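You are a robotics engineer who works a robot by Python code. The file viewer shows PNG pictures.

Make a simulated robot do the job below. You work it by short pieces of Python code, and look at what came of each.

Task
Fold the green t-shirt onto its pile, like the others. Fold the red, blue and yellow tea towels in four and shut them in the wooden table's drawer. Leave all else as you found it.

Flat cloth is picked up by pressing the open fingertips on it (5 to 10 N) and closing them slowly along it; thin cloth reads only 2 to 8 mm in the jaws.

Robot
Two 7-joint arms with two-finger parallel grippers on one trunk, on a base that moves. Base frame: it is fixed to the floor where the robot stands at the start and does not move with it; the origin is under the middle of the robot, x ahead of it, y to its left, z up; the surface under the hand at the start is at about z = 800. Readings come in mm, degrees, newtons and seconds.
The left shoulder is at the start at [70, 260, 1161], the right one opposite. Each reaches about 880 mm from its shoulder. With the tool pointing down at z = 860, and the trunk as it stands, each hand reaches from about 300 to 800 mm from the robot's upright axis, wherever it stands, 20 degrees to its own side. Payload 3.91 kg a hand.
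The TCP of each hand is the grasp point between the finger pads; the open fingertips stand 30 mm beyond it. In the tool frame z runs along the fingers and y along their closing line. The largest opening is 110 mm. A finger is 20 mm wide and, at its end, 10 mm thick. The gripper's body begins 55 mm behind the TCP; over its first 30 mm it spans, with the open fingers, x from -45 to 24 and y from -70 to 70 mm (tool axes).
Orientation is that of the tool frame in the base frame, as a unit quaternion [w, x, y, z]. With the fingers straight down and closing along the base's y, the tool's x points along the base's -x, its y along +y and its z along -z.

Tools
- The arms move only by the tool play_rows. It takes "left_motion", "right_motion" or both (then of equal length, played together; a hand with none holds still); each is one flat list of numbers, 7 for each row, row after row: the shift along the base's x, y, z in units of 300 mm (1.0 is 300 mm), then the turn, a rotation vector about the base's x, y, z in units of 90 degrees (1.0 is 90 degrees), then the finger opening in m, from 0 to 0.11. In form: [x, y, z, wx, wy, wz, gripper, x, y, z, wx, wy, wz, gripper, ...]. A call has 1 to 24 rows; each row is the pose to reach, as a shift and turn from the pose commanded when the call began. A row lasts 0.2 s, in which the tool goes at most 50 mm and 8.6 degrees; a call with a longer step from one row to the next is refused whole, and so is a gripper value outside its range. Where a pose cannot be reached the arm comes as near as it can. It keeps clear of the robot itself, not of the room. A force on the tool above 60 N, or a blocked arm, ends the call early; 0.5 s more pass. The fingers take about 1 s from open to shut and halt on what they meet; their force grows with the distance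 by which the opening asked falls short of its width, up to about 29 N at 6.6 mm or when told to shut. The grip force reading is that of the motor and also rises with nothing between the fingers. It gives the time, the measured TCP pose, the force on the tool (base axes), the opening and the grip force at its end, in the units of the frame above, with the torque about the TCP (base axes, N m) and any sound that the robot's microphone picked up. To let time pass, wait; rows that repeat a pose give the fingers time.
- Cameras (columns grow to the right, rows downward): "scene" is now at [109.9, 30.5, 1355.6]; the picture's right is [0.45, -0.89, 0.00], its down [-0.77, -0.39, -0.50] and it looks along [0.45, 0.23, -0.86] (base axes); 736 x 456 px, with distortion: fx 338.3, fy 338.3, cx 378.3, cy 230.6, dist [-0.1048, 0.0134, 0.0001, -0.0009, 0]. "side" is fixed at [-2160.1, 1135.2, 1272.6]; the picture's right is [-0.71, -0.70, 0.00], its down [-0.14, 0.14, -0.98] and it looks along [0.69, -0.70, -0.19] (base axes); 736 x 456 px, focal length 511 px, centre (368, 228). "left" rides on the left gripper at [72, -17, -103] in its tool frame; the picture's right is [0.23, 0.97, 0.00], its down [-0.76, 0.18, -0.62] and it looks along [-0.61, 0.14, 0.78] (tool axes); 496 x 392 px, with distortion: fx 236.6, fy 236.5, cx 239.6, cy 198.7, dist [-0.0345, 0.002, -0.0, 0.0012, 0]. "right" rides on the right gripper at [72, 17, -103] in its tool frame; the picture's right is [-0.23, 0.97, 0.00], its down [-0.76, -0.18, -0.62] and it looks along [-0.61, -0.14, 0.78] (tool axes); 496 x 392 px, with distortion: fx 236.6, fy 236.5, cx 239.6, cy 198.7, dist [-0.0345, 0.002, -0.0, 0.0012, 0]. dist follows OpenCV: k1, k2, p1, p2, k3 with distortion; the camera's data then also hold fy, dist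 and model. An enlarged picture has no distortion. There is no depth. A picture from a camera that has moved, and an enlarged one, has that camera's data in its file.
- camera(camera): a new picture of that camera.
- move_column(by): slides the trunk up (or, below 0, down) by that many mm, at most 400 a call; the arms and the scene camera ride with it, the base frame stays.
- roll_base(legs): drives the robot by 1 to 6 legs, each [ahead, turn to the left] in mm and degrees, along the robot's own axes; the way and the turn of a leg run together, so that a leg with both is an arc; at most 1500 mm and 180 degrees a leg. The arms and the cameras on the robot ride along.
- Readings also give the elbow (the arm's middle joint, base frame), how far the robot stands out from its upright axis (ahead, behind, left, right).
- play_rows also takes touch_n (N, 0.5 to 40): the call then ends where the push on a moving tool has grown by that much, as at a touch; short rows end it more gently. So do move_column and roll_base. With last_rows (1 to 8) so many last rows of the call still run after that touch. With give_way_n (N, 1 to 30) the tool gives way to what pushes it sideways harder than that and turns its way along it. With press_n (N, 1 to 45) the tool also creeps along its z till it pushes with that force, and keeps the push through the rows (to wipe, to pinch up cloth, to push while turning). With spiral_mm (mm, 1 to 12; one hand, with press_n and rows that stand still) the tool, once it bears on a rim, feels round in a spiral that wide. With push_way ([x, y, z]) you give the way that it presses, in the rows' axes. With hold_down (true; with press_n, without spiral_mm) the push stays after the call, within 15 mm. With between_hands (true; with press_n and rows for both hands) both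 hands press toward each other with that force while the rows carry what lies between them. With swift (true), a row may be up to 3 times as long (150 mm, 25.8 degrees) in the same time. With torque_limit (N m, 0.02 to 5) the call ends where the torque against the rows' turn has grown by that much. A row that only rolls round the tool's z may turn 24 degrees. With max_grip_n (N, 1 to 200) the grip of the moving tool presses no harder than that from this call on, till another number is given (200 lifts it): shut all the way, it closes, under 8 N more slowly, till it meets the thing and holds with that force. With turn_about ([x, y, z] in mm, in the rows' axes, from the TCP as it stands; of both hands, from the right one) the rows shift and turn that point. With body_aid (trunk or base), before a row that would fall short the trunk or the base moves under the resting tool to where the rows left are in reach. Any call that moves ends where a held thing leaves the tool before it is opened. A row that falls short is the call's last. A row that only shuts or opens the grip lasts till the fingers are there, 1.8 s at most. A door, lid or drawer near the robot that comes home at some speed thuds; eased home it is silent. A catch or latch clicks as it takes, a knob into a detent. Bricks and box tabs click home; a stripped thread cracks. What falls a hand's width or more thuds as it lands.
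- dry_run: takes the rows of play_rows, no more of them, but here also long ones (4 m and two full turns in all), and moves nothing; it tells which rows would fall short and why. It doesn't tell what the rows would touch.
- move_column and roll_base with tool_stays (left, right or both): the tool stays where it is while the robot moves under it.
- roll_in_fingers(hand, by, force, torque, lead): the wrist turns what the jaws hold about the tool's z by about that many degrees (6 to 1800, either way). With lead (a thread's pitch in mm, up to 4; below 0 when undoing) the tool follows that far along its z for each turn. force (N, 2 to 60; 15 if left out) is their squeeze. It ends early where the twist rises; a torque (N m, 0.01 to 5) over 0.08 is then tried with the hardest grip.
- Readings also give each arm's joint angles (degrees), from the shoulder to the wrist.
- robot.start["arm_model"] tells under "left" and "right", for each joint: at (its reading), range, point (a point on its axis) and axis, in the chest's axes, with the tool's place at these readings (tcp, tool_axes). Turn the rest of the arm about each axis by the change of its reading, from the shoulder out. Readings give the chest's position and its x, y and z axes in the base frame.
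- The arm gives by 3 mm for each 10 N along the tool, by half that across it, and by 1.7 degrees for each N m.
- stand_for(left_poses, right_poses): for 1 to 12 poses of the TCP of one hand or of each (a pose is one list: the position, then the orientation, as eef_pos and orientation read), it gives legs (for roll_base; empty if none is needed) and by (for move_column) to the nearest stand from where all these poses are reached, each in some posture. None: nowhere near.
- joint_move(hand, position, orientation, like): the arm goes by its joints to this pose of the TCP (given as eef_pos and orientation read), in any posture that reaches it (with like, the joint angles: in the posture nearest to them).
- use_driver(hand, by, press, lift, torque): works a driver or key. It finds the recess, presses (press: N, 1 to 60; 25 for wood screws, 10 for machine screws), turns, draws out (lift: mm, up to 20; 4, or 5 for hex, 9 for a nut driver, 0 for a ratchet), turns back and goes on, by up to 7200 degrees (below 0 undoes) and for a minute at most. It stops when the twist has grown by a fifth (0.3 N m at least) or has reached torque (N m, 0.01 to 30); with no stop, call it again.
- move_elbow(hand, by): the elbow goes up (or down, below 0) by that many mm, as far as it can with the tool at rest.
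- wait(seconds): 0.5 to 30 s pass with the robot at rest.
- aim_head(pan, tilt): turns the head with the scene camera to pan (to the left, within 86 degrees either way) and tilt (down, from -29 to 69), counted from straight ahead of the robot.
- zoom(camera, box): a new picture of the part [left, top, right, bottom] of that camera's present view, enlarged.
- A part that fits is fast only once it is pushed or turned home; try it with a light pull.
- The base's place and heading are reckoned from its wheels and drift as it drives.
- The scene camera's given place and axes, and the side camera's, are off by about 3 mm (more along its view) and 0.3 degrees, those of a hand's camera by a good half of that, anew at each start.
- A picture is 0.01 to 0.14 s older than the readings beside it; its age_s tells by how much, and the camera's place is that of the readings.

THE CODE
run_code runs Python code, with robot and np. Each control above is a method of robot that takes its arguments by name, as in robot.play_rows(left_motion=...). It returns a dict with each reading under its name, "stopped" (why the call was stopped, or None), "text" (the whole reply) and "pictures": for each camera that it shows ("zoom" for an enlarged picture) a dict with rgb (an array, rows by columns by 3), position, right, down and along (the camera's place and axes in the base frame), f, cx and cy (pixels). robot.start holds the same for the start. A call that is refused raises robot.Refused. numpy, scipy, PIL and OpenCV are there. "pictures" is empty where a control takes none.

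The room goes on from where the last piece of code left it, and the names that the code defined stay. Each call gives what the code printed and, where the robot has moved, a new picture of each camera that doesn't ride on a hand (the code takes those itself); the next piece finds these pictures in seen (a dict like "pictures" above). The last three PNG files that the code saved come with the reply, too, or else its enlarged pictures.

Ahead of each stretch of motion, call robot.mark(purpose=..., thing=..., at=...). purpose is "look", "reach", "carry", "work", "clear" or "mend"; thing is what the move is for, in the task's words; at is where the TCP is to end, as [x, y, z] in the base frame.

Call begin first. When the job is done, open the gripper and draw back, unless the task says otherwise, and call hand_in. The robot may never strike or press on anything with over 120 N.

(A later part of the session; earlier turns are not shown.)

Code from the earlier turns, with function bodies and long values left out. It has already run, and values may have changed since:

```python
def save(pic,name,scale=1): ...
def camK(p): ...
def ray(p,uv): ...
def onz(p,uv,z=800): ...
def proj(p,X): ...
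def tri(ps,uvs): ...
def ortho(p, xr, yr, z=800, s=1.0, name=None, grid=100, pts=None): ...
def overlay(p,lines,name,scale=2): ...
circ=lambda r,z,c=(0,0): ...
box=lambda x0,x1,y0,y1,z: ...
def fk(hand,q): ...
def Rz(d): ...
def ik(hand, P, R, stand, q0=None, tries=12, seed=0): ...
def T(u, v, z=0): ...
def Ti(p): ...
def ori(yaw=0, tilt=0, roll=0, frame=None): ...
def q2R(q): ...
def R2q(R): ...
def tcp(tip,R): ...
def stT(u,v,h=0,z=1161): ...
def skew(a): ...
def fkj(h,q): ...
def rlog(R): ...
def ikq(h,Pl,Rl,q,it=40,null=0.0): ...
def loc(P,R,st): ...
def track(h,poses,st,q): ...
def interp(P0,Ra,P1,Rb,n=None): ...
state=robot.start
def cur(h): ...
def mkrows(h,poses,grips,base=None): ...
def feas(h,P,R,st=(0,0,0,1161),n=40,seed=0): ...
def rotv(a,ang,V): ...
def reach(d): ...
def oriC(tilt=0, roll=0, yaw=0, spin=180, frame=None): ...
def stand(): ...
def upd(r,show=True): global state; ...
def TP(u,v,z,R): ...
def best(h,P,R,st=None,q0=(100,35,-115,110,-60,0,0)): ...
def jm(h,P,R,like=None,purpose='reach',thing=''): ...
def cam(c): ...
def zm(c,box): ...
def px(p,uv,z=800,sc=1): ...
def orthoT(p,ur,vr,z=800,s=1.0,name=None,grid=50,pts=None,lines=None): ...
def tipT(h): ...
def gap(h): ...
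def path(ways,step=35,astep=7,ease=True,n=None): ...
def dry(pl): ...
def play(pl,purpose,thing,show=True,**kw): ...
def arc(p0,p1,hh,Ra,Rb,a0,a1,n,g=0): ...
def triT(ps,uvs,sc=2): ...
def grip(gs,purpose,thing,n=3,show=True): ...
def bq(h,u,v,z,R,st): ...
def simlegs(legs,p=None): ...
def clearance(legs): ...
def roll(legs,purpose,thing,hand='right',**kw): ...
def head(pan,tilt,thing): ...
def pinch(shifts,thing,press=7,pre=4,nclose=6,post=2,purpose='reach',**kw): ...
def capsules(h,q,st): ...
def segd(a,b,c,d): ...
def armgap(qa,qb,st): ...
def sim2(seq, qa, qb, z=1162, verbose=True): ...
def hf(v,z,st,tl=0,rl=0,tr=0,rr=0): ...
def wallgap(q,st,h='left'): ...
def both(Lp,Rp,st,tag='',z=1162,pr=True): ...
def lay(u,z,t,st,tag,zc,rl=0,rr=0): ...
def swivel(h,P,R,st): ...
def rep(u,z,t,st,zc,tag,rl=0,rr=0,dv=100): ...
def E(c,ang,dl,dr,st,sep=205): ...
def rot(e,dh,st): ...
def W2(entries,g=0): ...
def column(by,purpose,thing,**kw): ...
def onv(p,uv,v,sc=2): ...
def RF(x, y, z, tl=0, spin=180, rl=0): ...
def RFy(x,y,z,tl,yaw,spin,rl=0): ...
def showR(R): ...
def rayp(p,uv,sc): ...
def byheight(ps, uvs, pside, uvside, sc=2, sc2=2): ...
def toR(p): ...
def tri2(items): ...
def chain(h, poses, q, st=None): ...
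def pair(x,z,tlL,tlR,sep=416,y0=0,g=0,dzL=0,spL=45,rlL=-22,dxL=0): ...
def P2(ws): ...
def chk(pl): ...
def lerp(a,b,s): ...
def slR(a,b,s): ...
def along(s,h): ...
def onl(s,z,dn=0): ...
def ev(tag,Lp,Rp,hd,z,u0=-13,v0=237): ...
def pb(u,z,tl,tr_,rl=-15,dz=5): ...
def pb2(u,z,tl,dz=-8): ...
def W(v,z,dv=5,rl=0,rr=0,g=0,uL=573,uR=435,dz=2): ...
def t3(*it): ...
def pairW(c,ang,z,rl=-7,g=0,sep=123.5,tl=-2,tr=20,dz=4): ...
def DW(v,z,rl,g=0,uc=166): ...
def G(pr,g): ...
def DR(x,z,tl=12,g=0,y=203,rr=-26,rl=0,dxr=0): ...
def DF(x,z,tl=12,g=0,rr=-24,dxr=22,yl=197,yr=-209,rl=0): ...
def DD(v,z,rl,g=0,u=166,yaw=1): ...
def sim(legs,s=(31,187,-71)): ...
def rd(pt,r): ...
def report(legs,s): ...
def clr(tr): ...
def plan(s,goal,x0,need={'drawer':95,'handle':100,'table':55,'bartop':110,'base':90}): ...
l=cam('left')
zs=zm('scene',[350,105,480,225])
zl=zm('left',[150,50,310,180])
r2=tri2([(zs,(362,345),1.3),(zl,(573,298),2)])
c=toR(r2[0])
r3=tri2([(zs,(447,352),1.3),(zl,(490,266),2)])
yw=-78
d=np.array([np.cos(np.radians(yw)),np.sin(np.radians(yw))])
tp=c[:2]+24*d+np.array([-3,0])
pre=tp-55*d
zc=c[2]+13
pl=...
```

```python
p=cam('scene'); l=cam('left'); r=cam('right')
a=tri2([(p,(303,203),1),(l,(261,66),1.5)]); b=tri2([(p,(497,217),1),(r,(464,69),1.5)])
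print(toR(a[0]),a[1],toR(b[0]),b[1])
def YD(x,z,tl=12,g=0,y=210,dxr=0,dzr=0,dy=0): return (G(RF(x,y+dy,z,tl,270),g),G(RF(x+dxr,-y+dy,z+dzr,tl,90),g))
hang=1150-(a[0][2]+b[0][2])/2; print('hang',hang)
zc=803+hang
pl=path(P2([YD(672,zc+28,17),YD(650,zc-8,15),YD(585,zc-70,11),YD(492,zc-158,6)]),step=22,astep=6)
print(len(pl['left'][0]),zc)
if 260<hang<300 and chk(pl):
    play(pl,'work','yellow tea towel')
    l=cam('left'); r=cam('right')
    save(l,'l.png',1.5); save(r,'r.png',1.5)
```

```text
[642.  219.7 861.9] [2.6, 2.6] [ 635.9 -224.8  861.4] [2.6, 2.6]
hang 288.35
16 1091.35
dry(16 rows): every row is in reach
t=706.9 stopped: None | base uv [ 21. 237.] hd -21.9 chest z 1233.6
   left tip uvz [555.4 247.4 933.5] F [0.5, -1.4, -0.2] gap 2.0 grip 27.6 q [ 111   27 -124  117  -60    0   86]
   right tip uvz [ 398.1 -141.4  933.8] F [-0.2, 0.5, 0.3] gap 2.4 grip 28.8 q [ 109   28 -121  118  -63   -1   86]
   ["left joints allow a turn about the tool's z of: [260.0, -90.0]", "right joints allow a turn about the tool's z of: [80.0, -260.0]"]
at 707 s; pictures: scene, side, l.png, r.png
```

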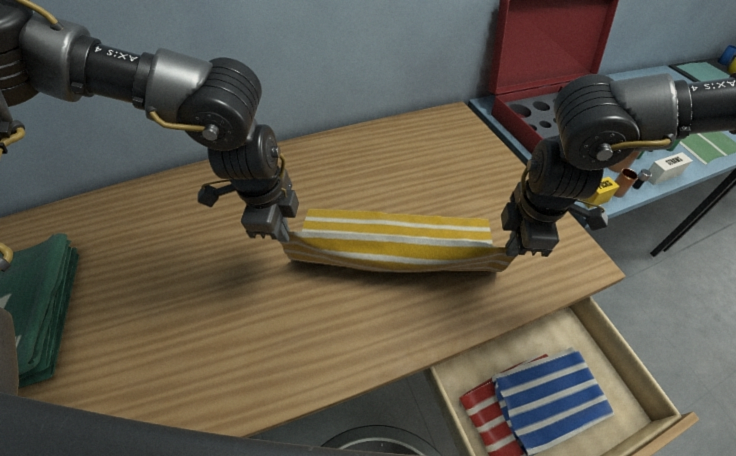

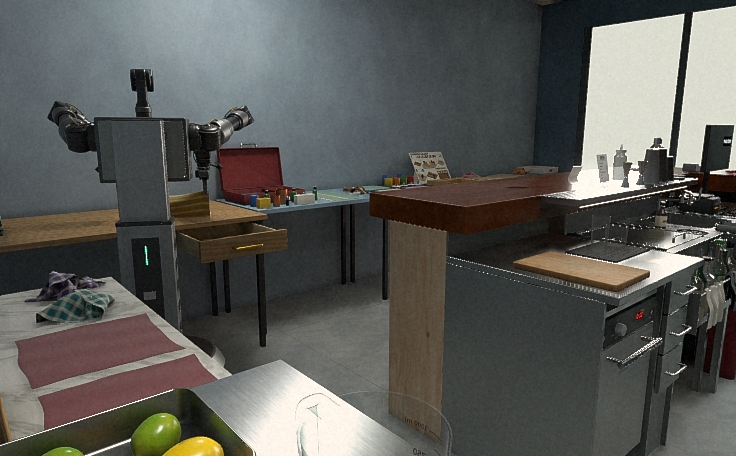

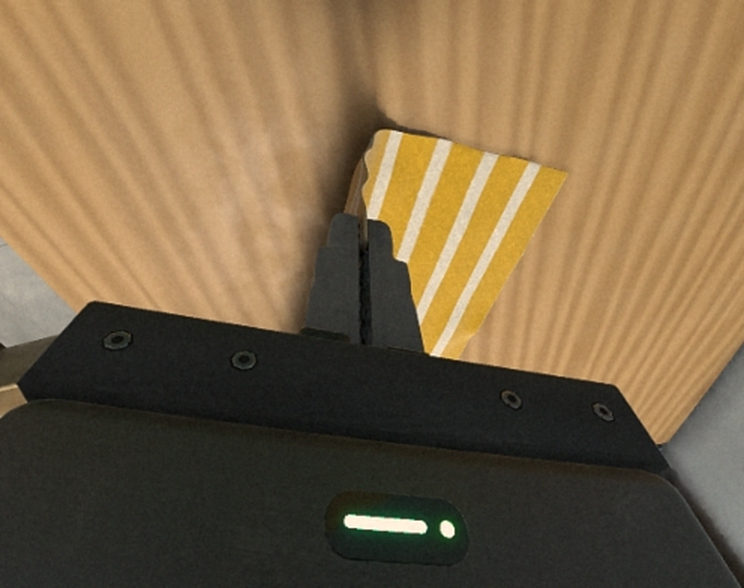

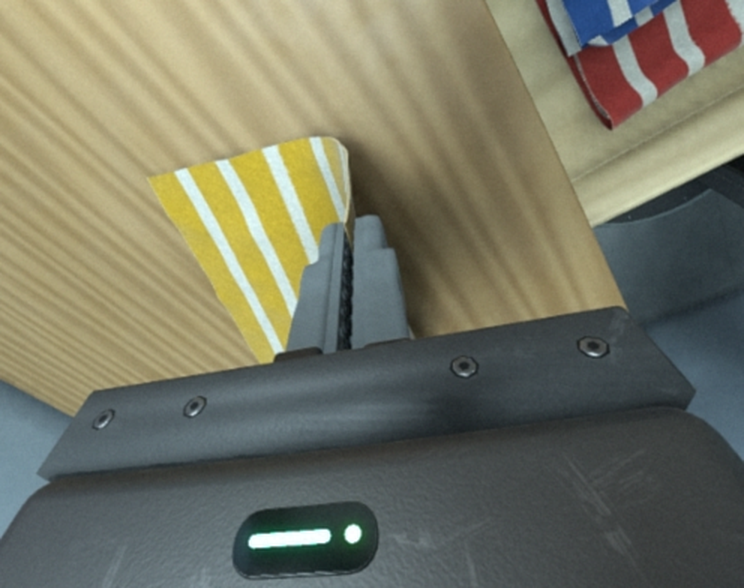

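```python
cl=toR(px(l,[(567,172)],803,1.5)[0]); cr=toR(px(r,[(148,178)],803,1.5)[0])
print(cl,cr,toR(px(l,[(388,130)],803,1.5)[0]),toR(px(r,[(321,137)],803,1.5)[0]))
xl,xr=cl[0],cr[0]; dy=(cl[1]+cr[1])/2; D=xr-xl
pl=path(P2([YD(xl-112,915,8,dxr=D,dy=dy/2),YD(xl-62,872,8,dxr=D,dy=dy),YD(xl-34,830,8,dxr=D,dy=dy)]),step=20,astep=6)
if chk(pl):
    play(pl,'work','yellow tea towel')
    l=cam('left'); r=cam('right')
    save(l,'l.png',1.5); save(r,'r.png',1.5)
    orthoT(cam('scene'),(350,790),(-300,310),z=805,s=1.6,name='o.png',grid=50)
```

```text
[673.5 225.3 803. ] [ 679.8 -224.4  803. ] [522.3 225.8 803. ] [ 530.2 -224.   803. ]
dry(12 rows): every row is in reach
t=710.1 stopped: None | base uv [ 21. 237.] hd -21.9 chest z 1234.8
   left tip uvz [692.5 193.3 829.8] F [0.6, -1.4, -0.2] gap 2.0 grip 27.4 q [  94   16 -126   74  -53    5   61]
   right tip uvz [ 541.6 -199.6  830.1] F [-0.1, 0.3, 0.4] gap 2.4 grip 28.8 q [  94   17 -126   72  -53    6   60]
   ["left joints allow a turn about the tool's z of: [240.0, -130.0]", "right joints allow a turn about the tool's z of: [130.0, -240.0]"]
at 711 s; pictures: scene, side, l.png, r.png, o.png
```

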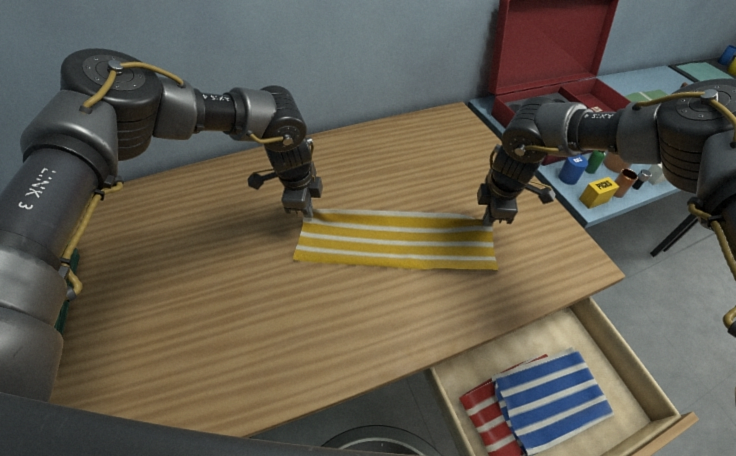

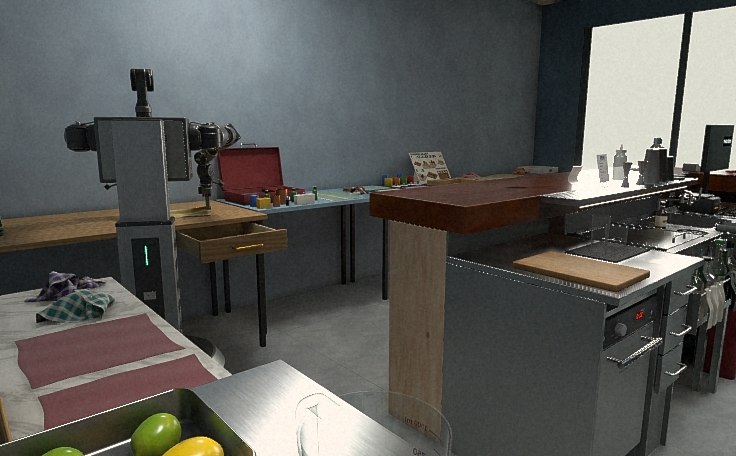

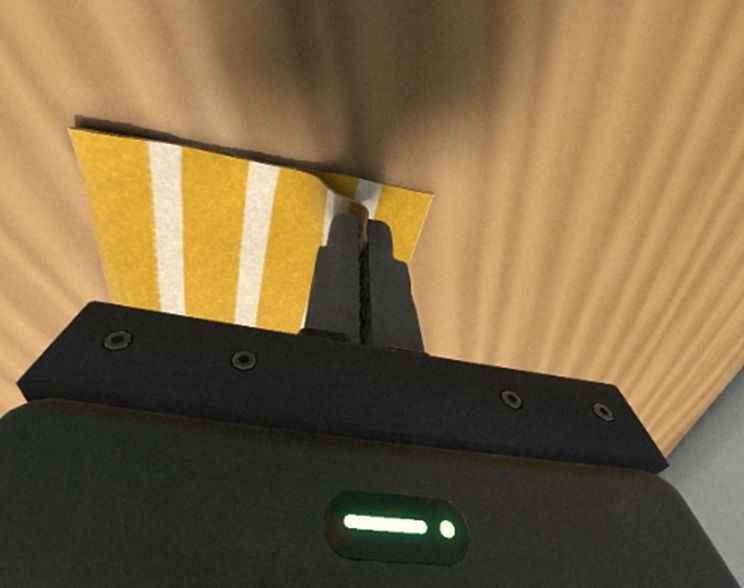

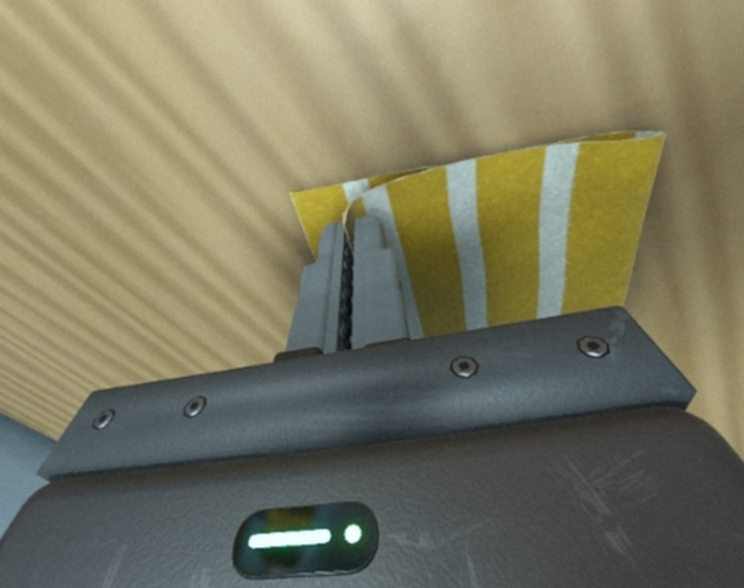

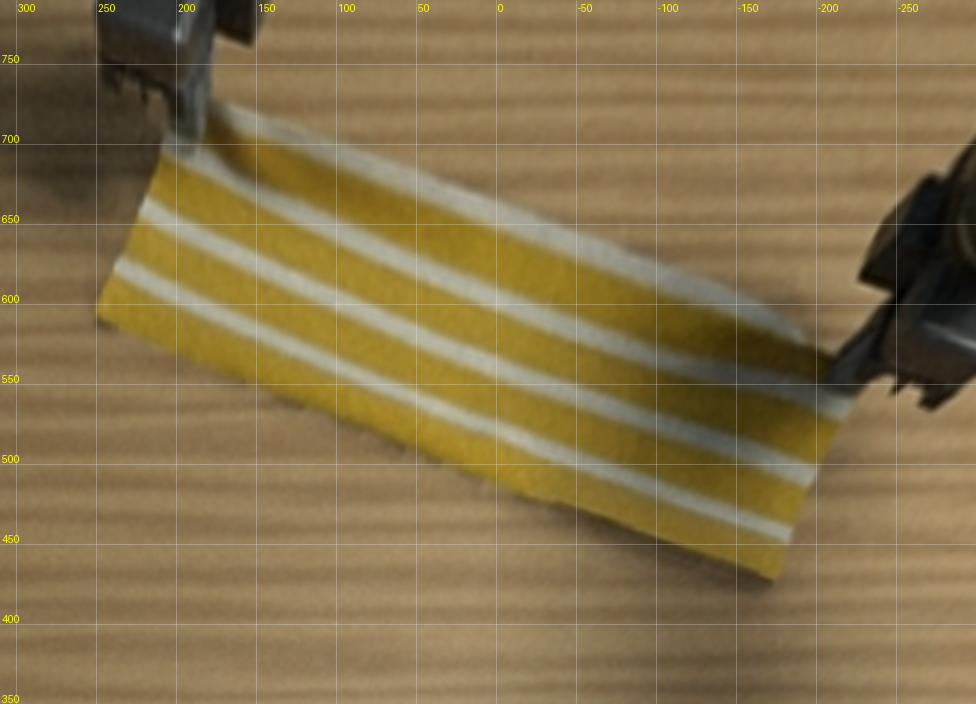

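```python
pl=path(P2([YD(xl-24,818,5,dxr=D,dy=dy),YD(xl-18,814,5,24,dxr=D,dy=dy),YD(xl+16,813,13,24,dxr=D,dy=dy),YD(xl+22,848,14,24,dxr=D,dy=dy),
   (G(RF(600,290,950,15,245),30),G(RF(640,-225,905,6,140),46))]),step=17,astep=6.5)
print(len(pl['left'][0]))
if chk(pl):
    play(pl,'clear','yellow tea towel')
    r=cam('right'); save(r,'r.png',1.5)
    orthoT(cam('scene'),(350,790),(-300,310),z=805,s=1.6,name='o.png',grid=50)
```

```text
18
dry(18 rows): every row is in reach
t=714.8 stopped: None | base uv [ 21. 237.] hd -21.9 chest z 1233.2
   left tip uvz [685.3 281.1 949.9] F [0.3, -1.2, -0.2] gap 30.0 grip 0.1 q [ 110   34 -125  100  -58   -1   39]
   right tip uvz [ 530.1 -211.2  904.9] F [-0.2, 0.4, 0.4] gap 45.6 grip 0.2 q [ 103   19 -127   78  -57   13   11]
   ["left joints allow a turn about the tool's z of: [210.0, -140.0]", "right joints allow a turn about the tool's z of: [170.0, -190.0]"]
at 715 s; pictures: scene, side, r.png, o.png
```

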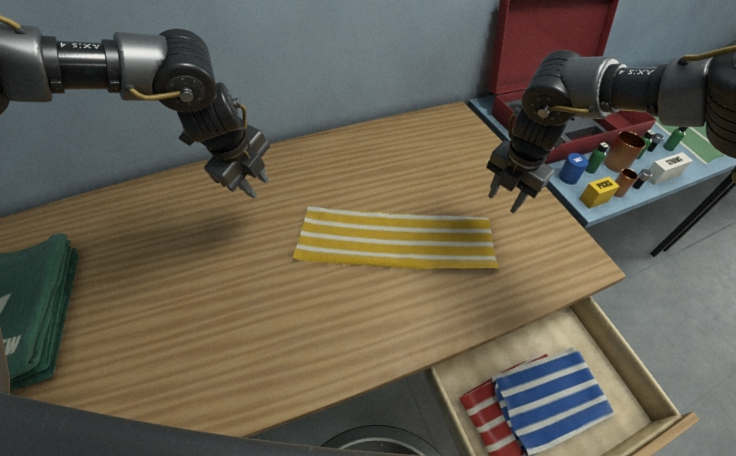

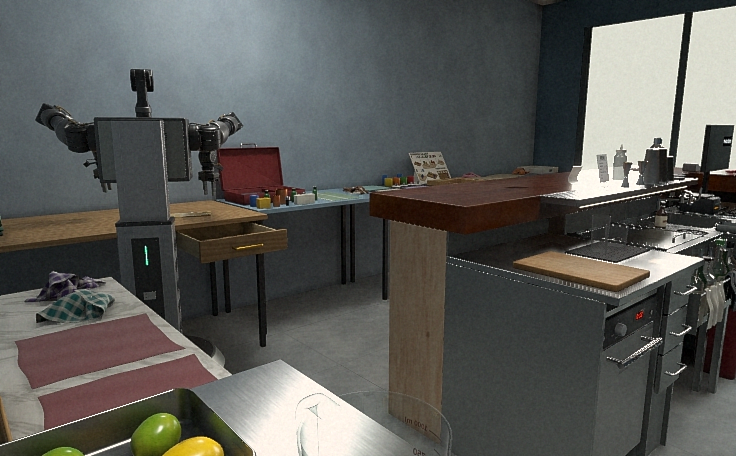

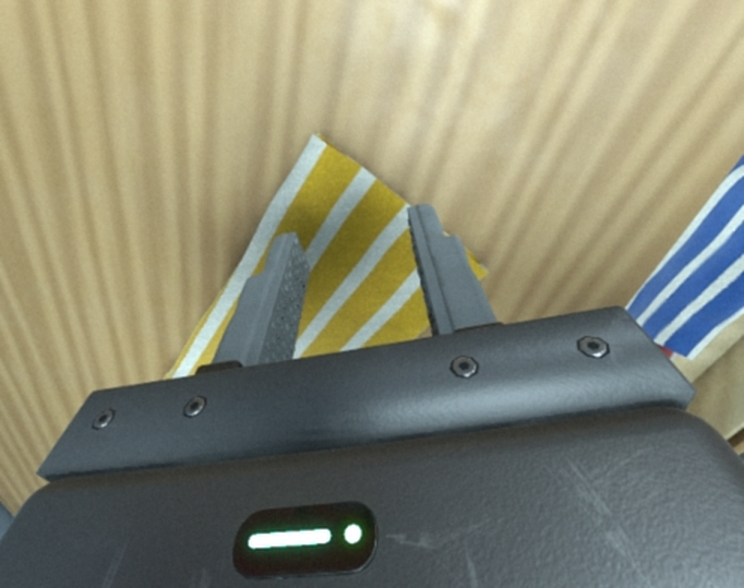

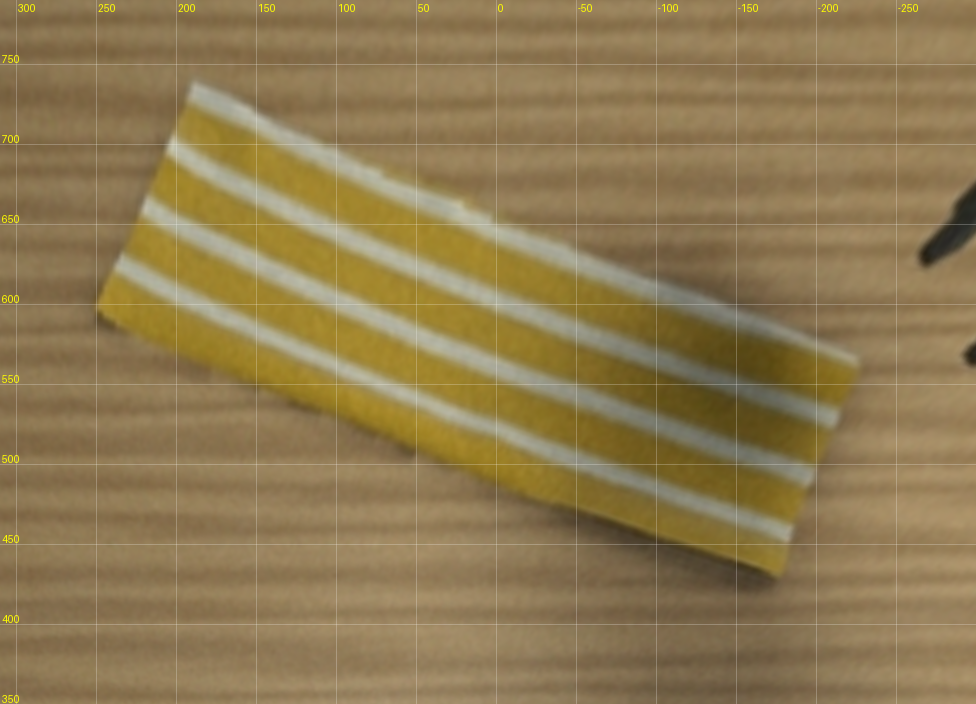

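```python
RE=oriC(2,3,-20,180)
pl=path({'right':[((510,-193,875),oriC(3,2,-20,168),46),((503,-187,845),RE,46)]},step=22,astep=7)
if chk(pl):
    play(pl,'reach','yellow tea towel')
    r=cam('right'); save(r,'r.png',1.5)
    orthoT(r,(400,600),(-250,-120),z=804,s=3,name='o.png',grid=20)
```

```text
dry(8 rows): every row is in reach
t=716.9 stopped: None | base uv [ 21. 237.] hd -21.9 chest z 1233.7
   left tip uvz [685.2 281.2 950.2] F [-0.1, -1.1, -0.1] gap 30.0 grip 0.1 q [ 110   34 -125  100  -58   -1   39]
   right tip uvz [ 502.9 -186.2  844.9] F [0.0, 0.4, 0.6] gap 45.6 grip 0.0 q [  97   20 -127   80  -53   12  -29]
   ["right joints allow a turn about the tool's z of: [210.0, -150.0]"]
at 717 s; pictures: scene, side, r.png, o.png
```

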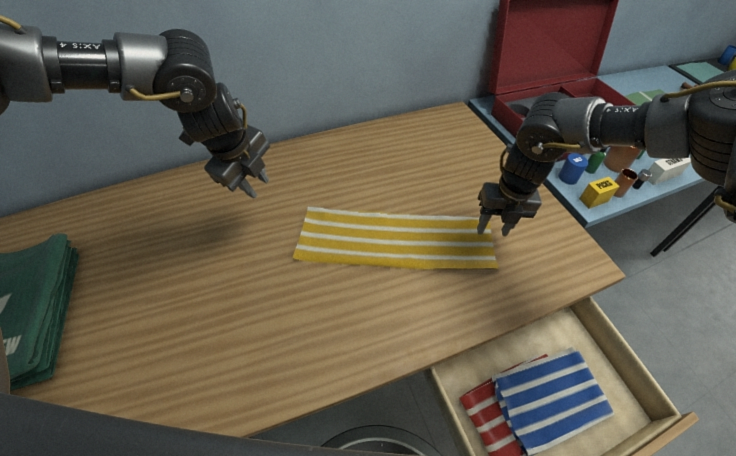

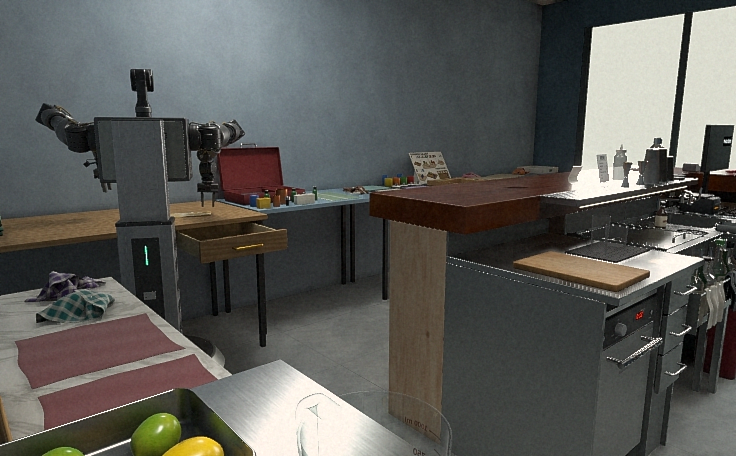

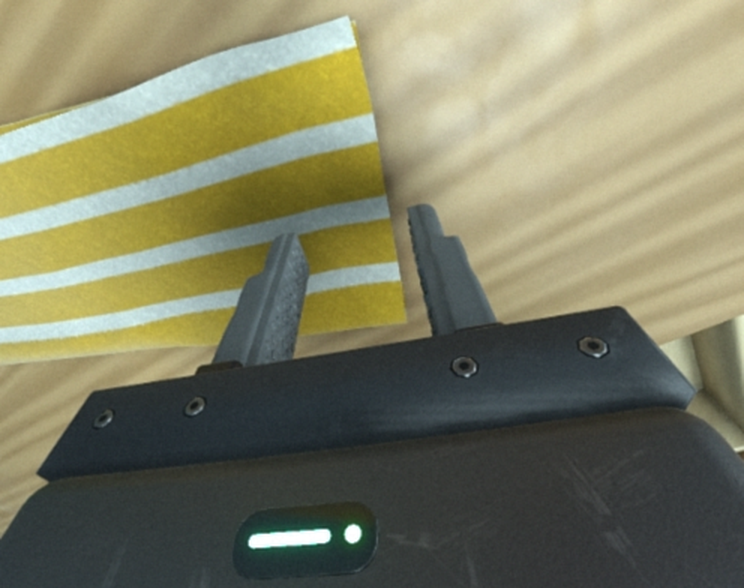

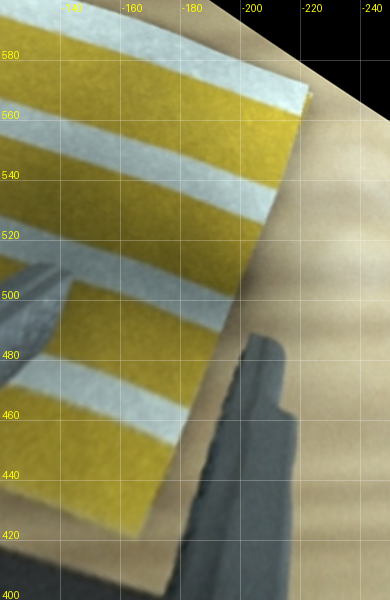

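```python
pl=path({'right':[((504,-183,809),RE,46)]},step=13,astep=7)
play(pl,'reach','yellow tea towel',show=False)
pinch({'right':(7,20)},'yellow tea towel',press=8,nclose=7)
t=tipT('right')
pl=path({'right':[((t[0]+3,t[1]+8,845),RE,0),((t[0]+14,t[1]+38,900),oriC(3,3,-20,186),0)]},step=22,astep=7)
play(pl,'carry','yellow tea towel')
save(cam('right'),'r.png',1.5)
save(zm('scene',[400,150,560,290]),'z1.png',1.3)
save(zm('side',[170,175,240,225]),'z2.png',1.3)
```

```text
t=721.3 stopped: None | base uv [ 21. 237.] hd -21.9 chest z 1233.7
   left tip uvz [684.5 281.2 950.6] F [0.0, -1.4, -0.3] gap 30.0 grip 0.2 q [ 110   34 -125  100  -58   -1   39]
   right tip uvz [ 511.3 -163.9  802.3] F [-0.9, -1.4, 8.1] gap 7.2 grip 8.5 q [  91   16 -127   75  -51   10  -30]
   ["right joints allow a turn about the tool's z of: [220.0, -150.0]"]
t=723.3 stopped: None | base uv [ 21. 237.] hd -21.9 chest z 1233.7
   left tip uvz [685.2 281.2 950.2] F [0.0, -1.1, -0.3] gap 30.0 grip 0.1 q [ 110   34 -125  100  -58   -1   39]
   right tip uvz [ 525.7 -124.9  897.3] F [-0.1, 0.3, 0.4] gap 3.2 grip 28.8 q [ 101   14 -122   82  -58   14  -28]
   ["right joints allow a turn about the tool's z of: [210.0, -150.0]"]
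at 724 s; pictures: scene, side, r.png, z1.png, z2.png
```

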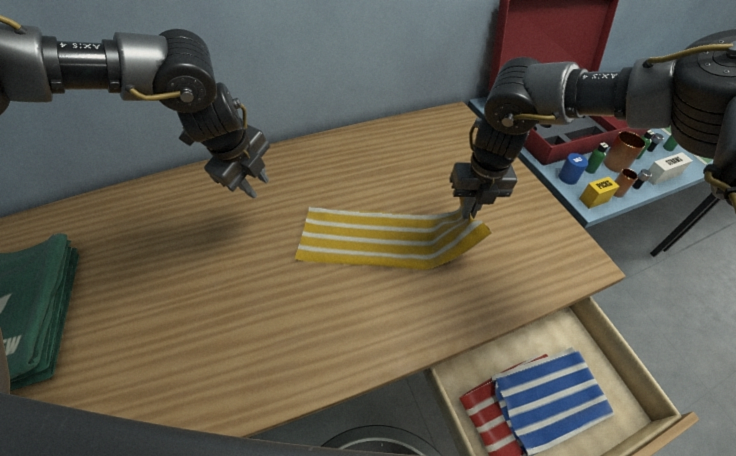

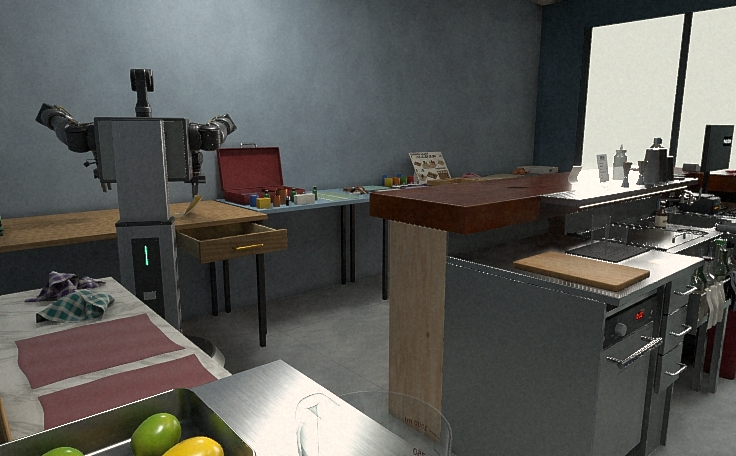

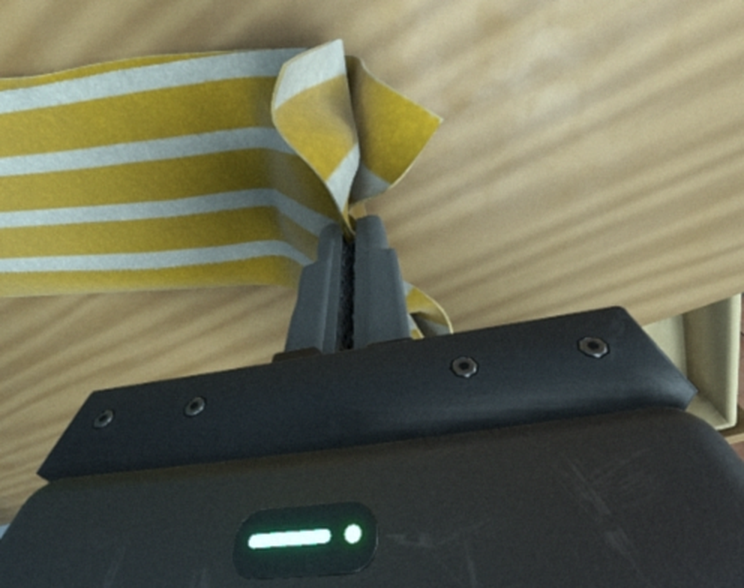

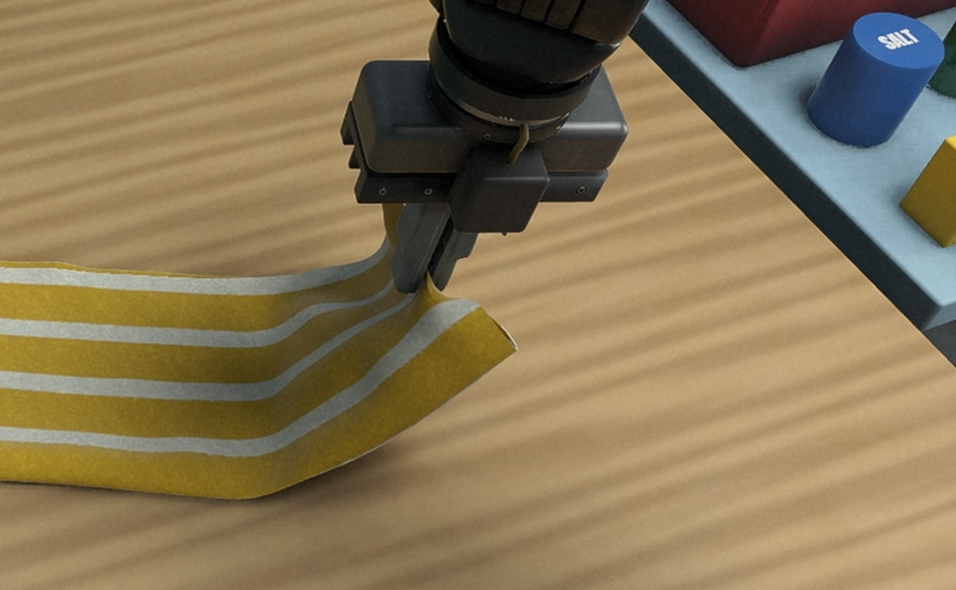

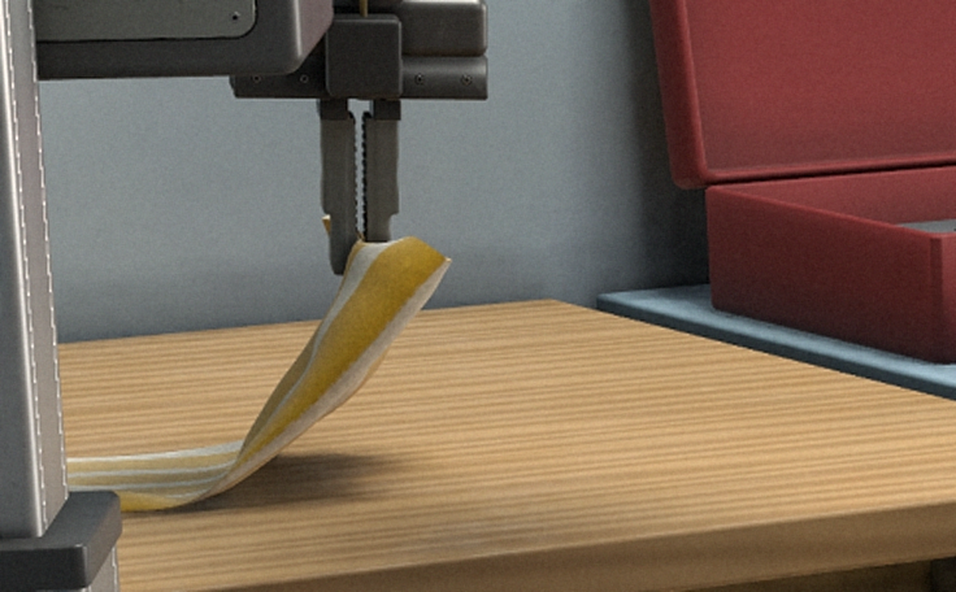

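```python
pl=path(P2([
 (G(RF(590,295,970,15,242),30),G(RF(607,-80,1000,6,192),0)),
 (G(RF(560,305,995,15,235),30),G(RF(605,10,1120,16,208),0)),
 (G(RF(530,320,1010,15,225),30),G(RF(595,30,1215,28,228),0)),
 (G(RF(510,330,1020,15,220),30),G(RFy(560,-20,1262,38,-18,270),0)),
]),step=30,astep=6.5)
if chk(pl):
    play(pl,'carry','yellow tea towel')
    if state['right_finger_gap']>1 and not state['stopped']:
        clearance([[0,-49]])
        roll([[0,-49]],'carry','yellow tea towel')
```

```text
dry(20 rows): every row is in reach
t=728.3 stopped: None | base uv [ 21. 237.] hd -21.9 chest z 1233.6
   left tip uvz [ 617.6  352.5 1019.6] F [0.0, -1.9, -0.1] gap 30.0 grip 0.1 q [ 122   47 -122  122  -68    0   21]
   right tip uvz [ 532.1    8.8 1261.6] F [0.1, 0.3, 0.1] gap 3.2 grip 28.8 q [ 149   -9 -118   94  -69   22  -68]
   ["left joints allow a turn about the tool's z of: [190.0, -150.0]", "right joints allow a turn about the tool's z of: [240.0, -110.0]"]
end [ 20.6 236.6 -71. ] column (array([-181.,  155.]), array([106., 438.])) arms (array([ -55., -280.]), array([630., 604.]))
t=731.4 stopped: None | base uv [ 25. 232.] hd -69.6 chest z 1233.6
   left tip uvz [ 507.4 -127.9 1020.1] F [-0.9, -1.0, -0.2] gap 30.0 grip 0.1 q [ 122   48 -122  122  -68    0   20]
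   right tip uvz [ 195.  -294.3 1261.4] F [0.2, 0.0, 0.2] gap 3.2 grip 28.6 q [ 149   -9 -118   93  -69   22  -68]
at 731 s; pictures: scene, side
```

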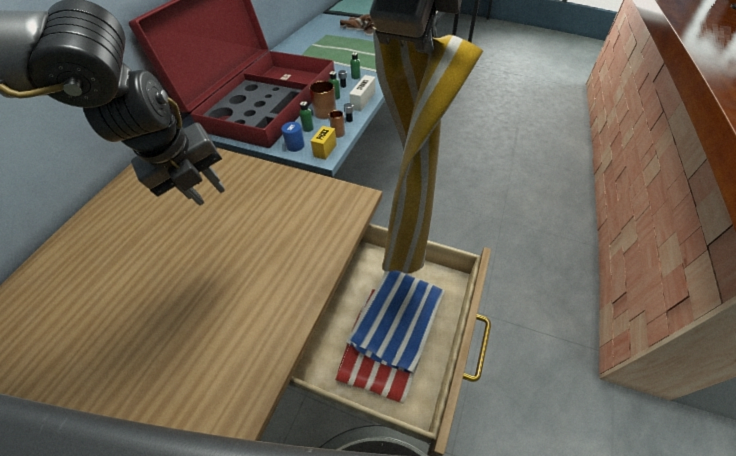

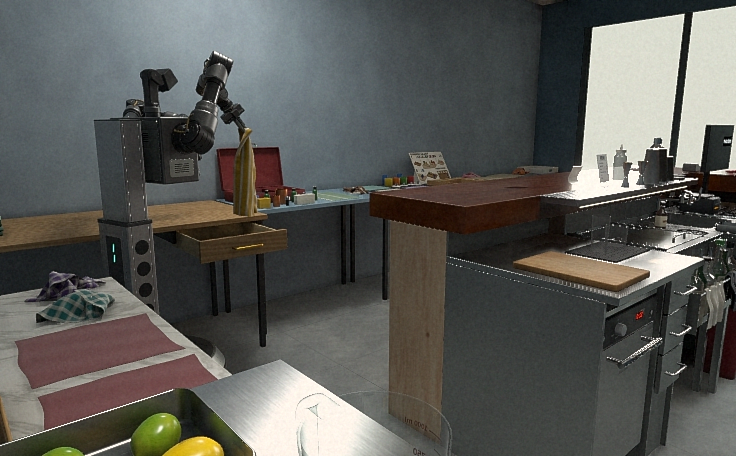

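```python
p=cam('scene'); save(p,'s.png',2)
save(zm('side',[200,110,300,230]),'z2.png',1.3)
save(cam('right'),'r.png',1.5)
```

```text
at 736 s; pictures: s.png, z2.png, r.png
```

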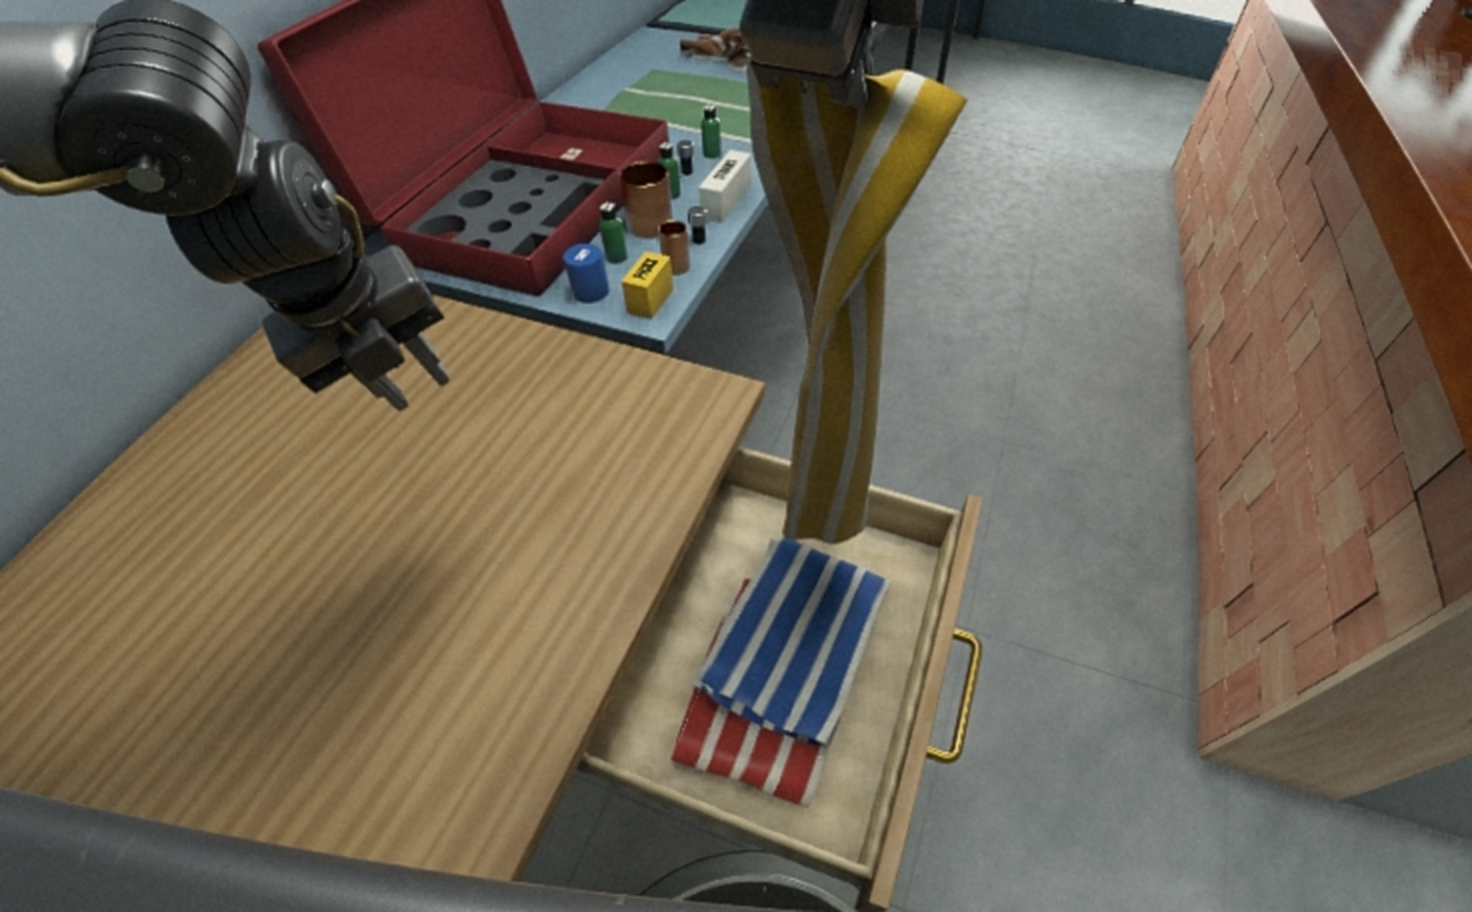

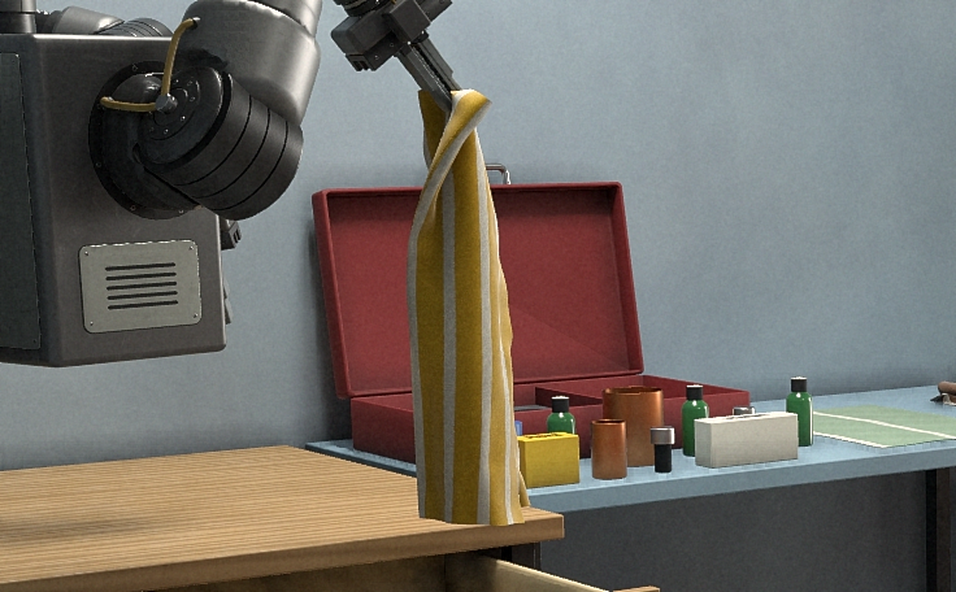

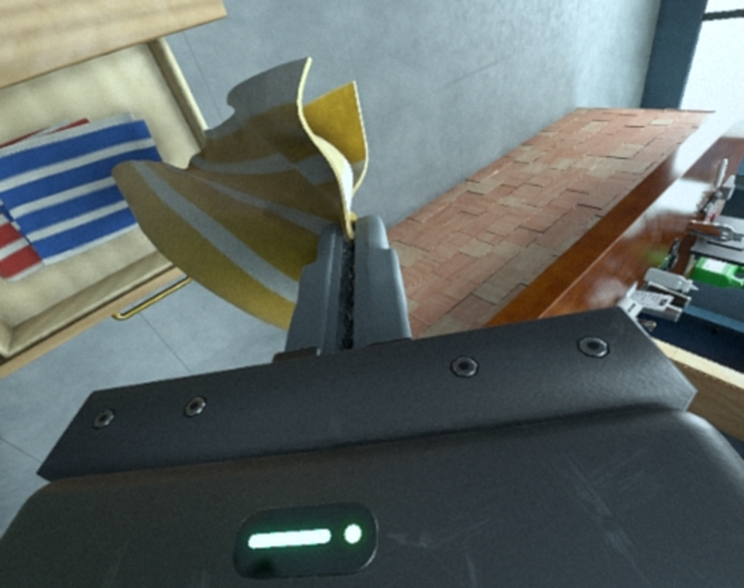

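```python
orthoT(p,(-10,350),(-410,50),z=695,s=2,name='o.png',grid=50)
pl=path({'right':[DD(-200,1235,-20,u=186),DD(-110,1200,4,u=182)]},step=20,astep=5)
if chk(pl):
    play(pl,'carry','yellow tea towel')
    save(cam('right'),'r.png',1.5)
    save(zm('side',[180,110,280,240]),'z2.png',1.3)
```

```text
dry(12 rows): every row is in reach
t=739.0 stopped: None | base uv [ 25. 232.] hd -69.6 chest z 1233.6
   left tip uvz [ 507.5 -127.8 1020.1] F [-1.0, -1.2, -0.3] gap 30.0 grip 0.1 q [ 122   48 -122  122  -68    0   20]
   right tip uvz [ 182.2 -109.7 1199.7] F [0.2, 0.2, 0.4] gap 3.2 grip 29.2 q [138   0 -98 102 -66  48 -52]
   ["right joints allow a turn about the tool's z of: [220.0, -130.0]"]
at 739 s; pictures: scene, side, o.png, r.png, z2.png
```

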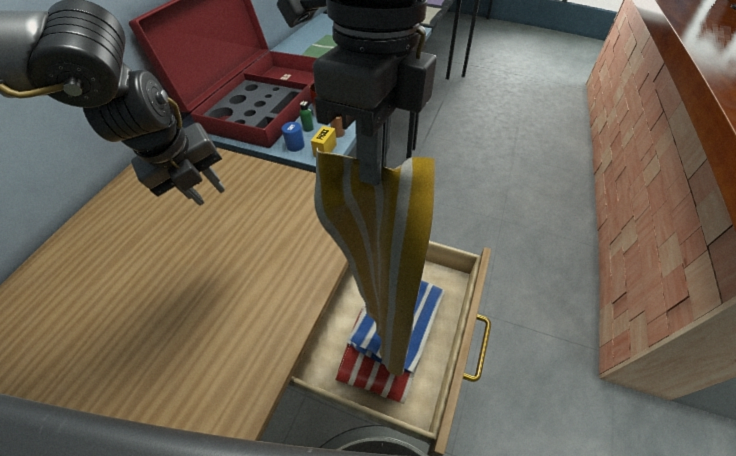

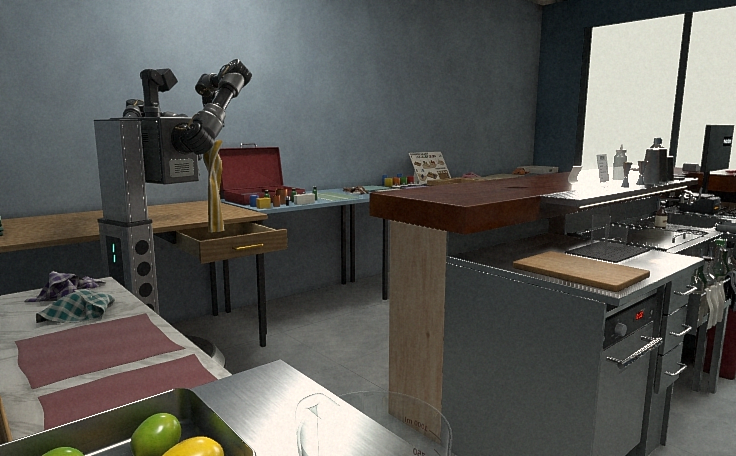

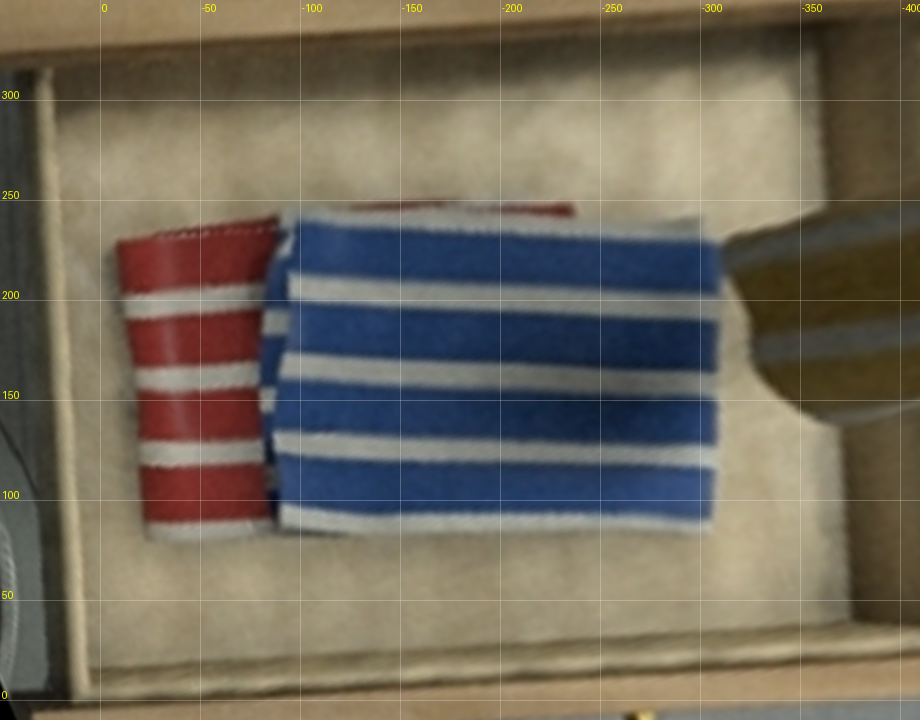

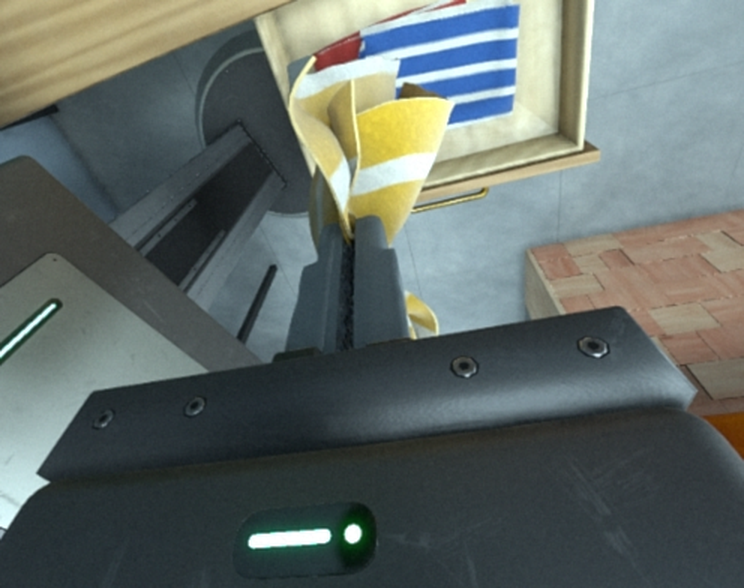

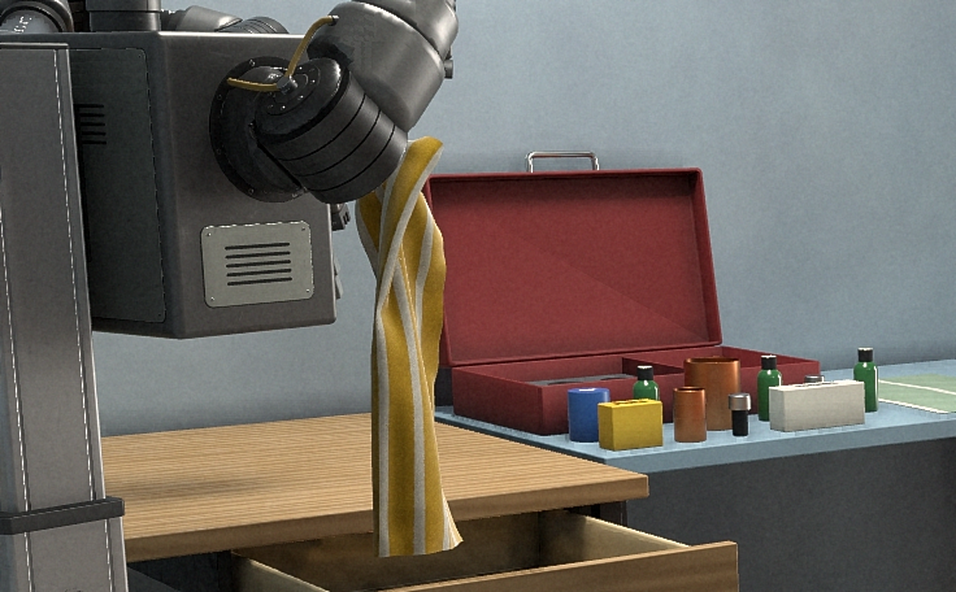

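```python
import time, inspect
sc=cam('scene'); save(sc,'a_scene.png',2)
l=cam('left'); save(l,'a_left.png',2)
r=cam('right'); save(r,'a_right.png',2)
print(tipT('right'), tipT('left'))
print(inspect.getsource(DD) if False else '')
print({k:v for k,v in state.items() if k not in ('pictures','text')} if isinstance(state,dict) else type(state))
```

```text
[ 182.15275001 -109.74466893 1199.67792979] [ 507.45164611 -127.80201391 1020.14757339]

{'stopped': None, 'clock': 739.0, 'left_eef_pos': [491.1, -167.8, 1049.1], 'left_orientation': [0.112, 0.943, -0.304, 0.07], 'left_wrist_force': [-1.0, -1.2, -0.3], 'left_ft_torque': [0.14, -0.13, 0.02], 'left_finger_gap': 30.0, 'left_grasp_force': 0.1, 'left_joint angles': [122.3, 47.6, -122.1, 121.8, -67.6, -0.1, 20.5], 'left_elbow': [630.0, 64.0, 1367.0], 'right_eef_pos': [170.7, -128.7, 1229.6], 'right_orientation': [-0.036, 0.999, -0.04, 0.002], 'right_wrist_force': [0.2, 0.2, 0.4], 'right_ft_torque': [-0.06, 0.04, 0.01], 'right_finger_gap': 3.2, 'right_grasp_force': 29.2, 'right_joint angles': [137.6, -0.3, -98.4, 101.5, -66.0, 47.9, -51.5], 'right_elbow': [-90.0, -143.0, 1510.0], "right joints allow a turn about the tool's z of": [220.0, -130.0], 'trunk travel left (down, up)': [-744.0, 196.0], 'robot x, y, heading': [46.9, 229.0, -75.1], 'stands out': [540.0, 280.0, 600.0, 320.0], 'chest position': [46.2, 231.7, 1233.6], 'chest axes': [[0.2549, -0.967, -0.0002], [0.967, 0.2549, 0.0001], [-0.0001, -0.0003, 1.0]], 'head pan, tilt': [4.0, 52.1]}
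at 743 s; pictures: a_scene.png, a_left.png, a_right.png
```

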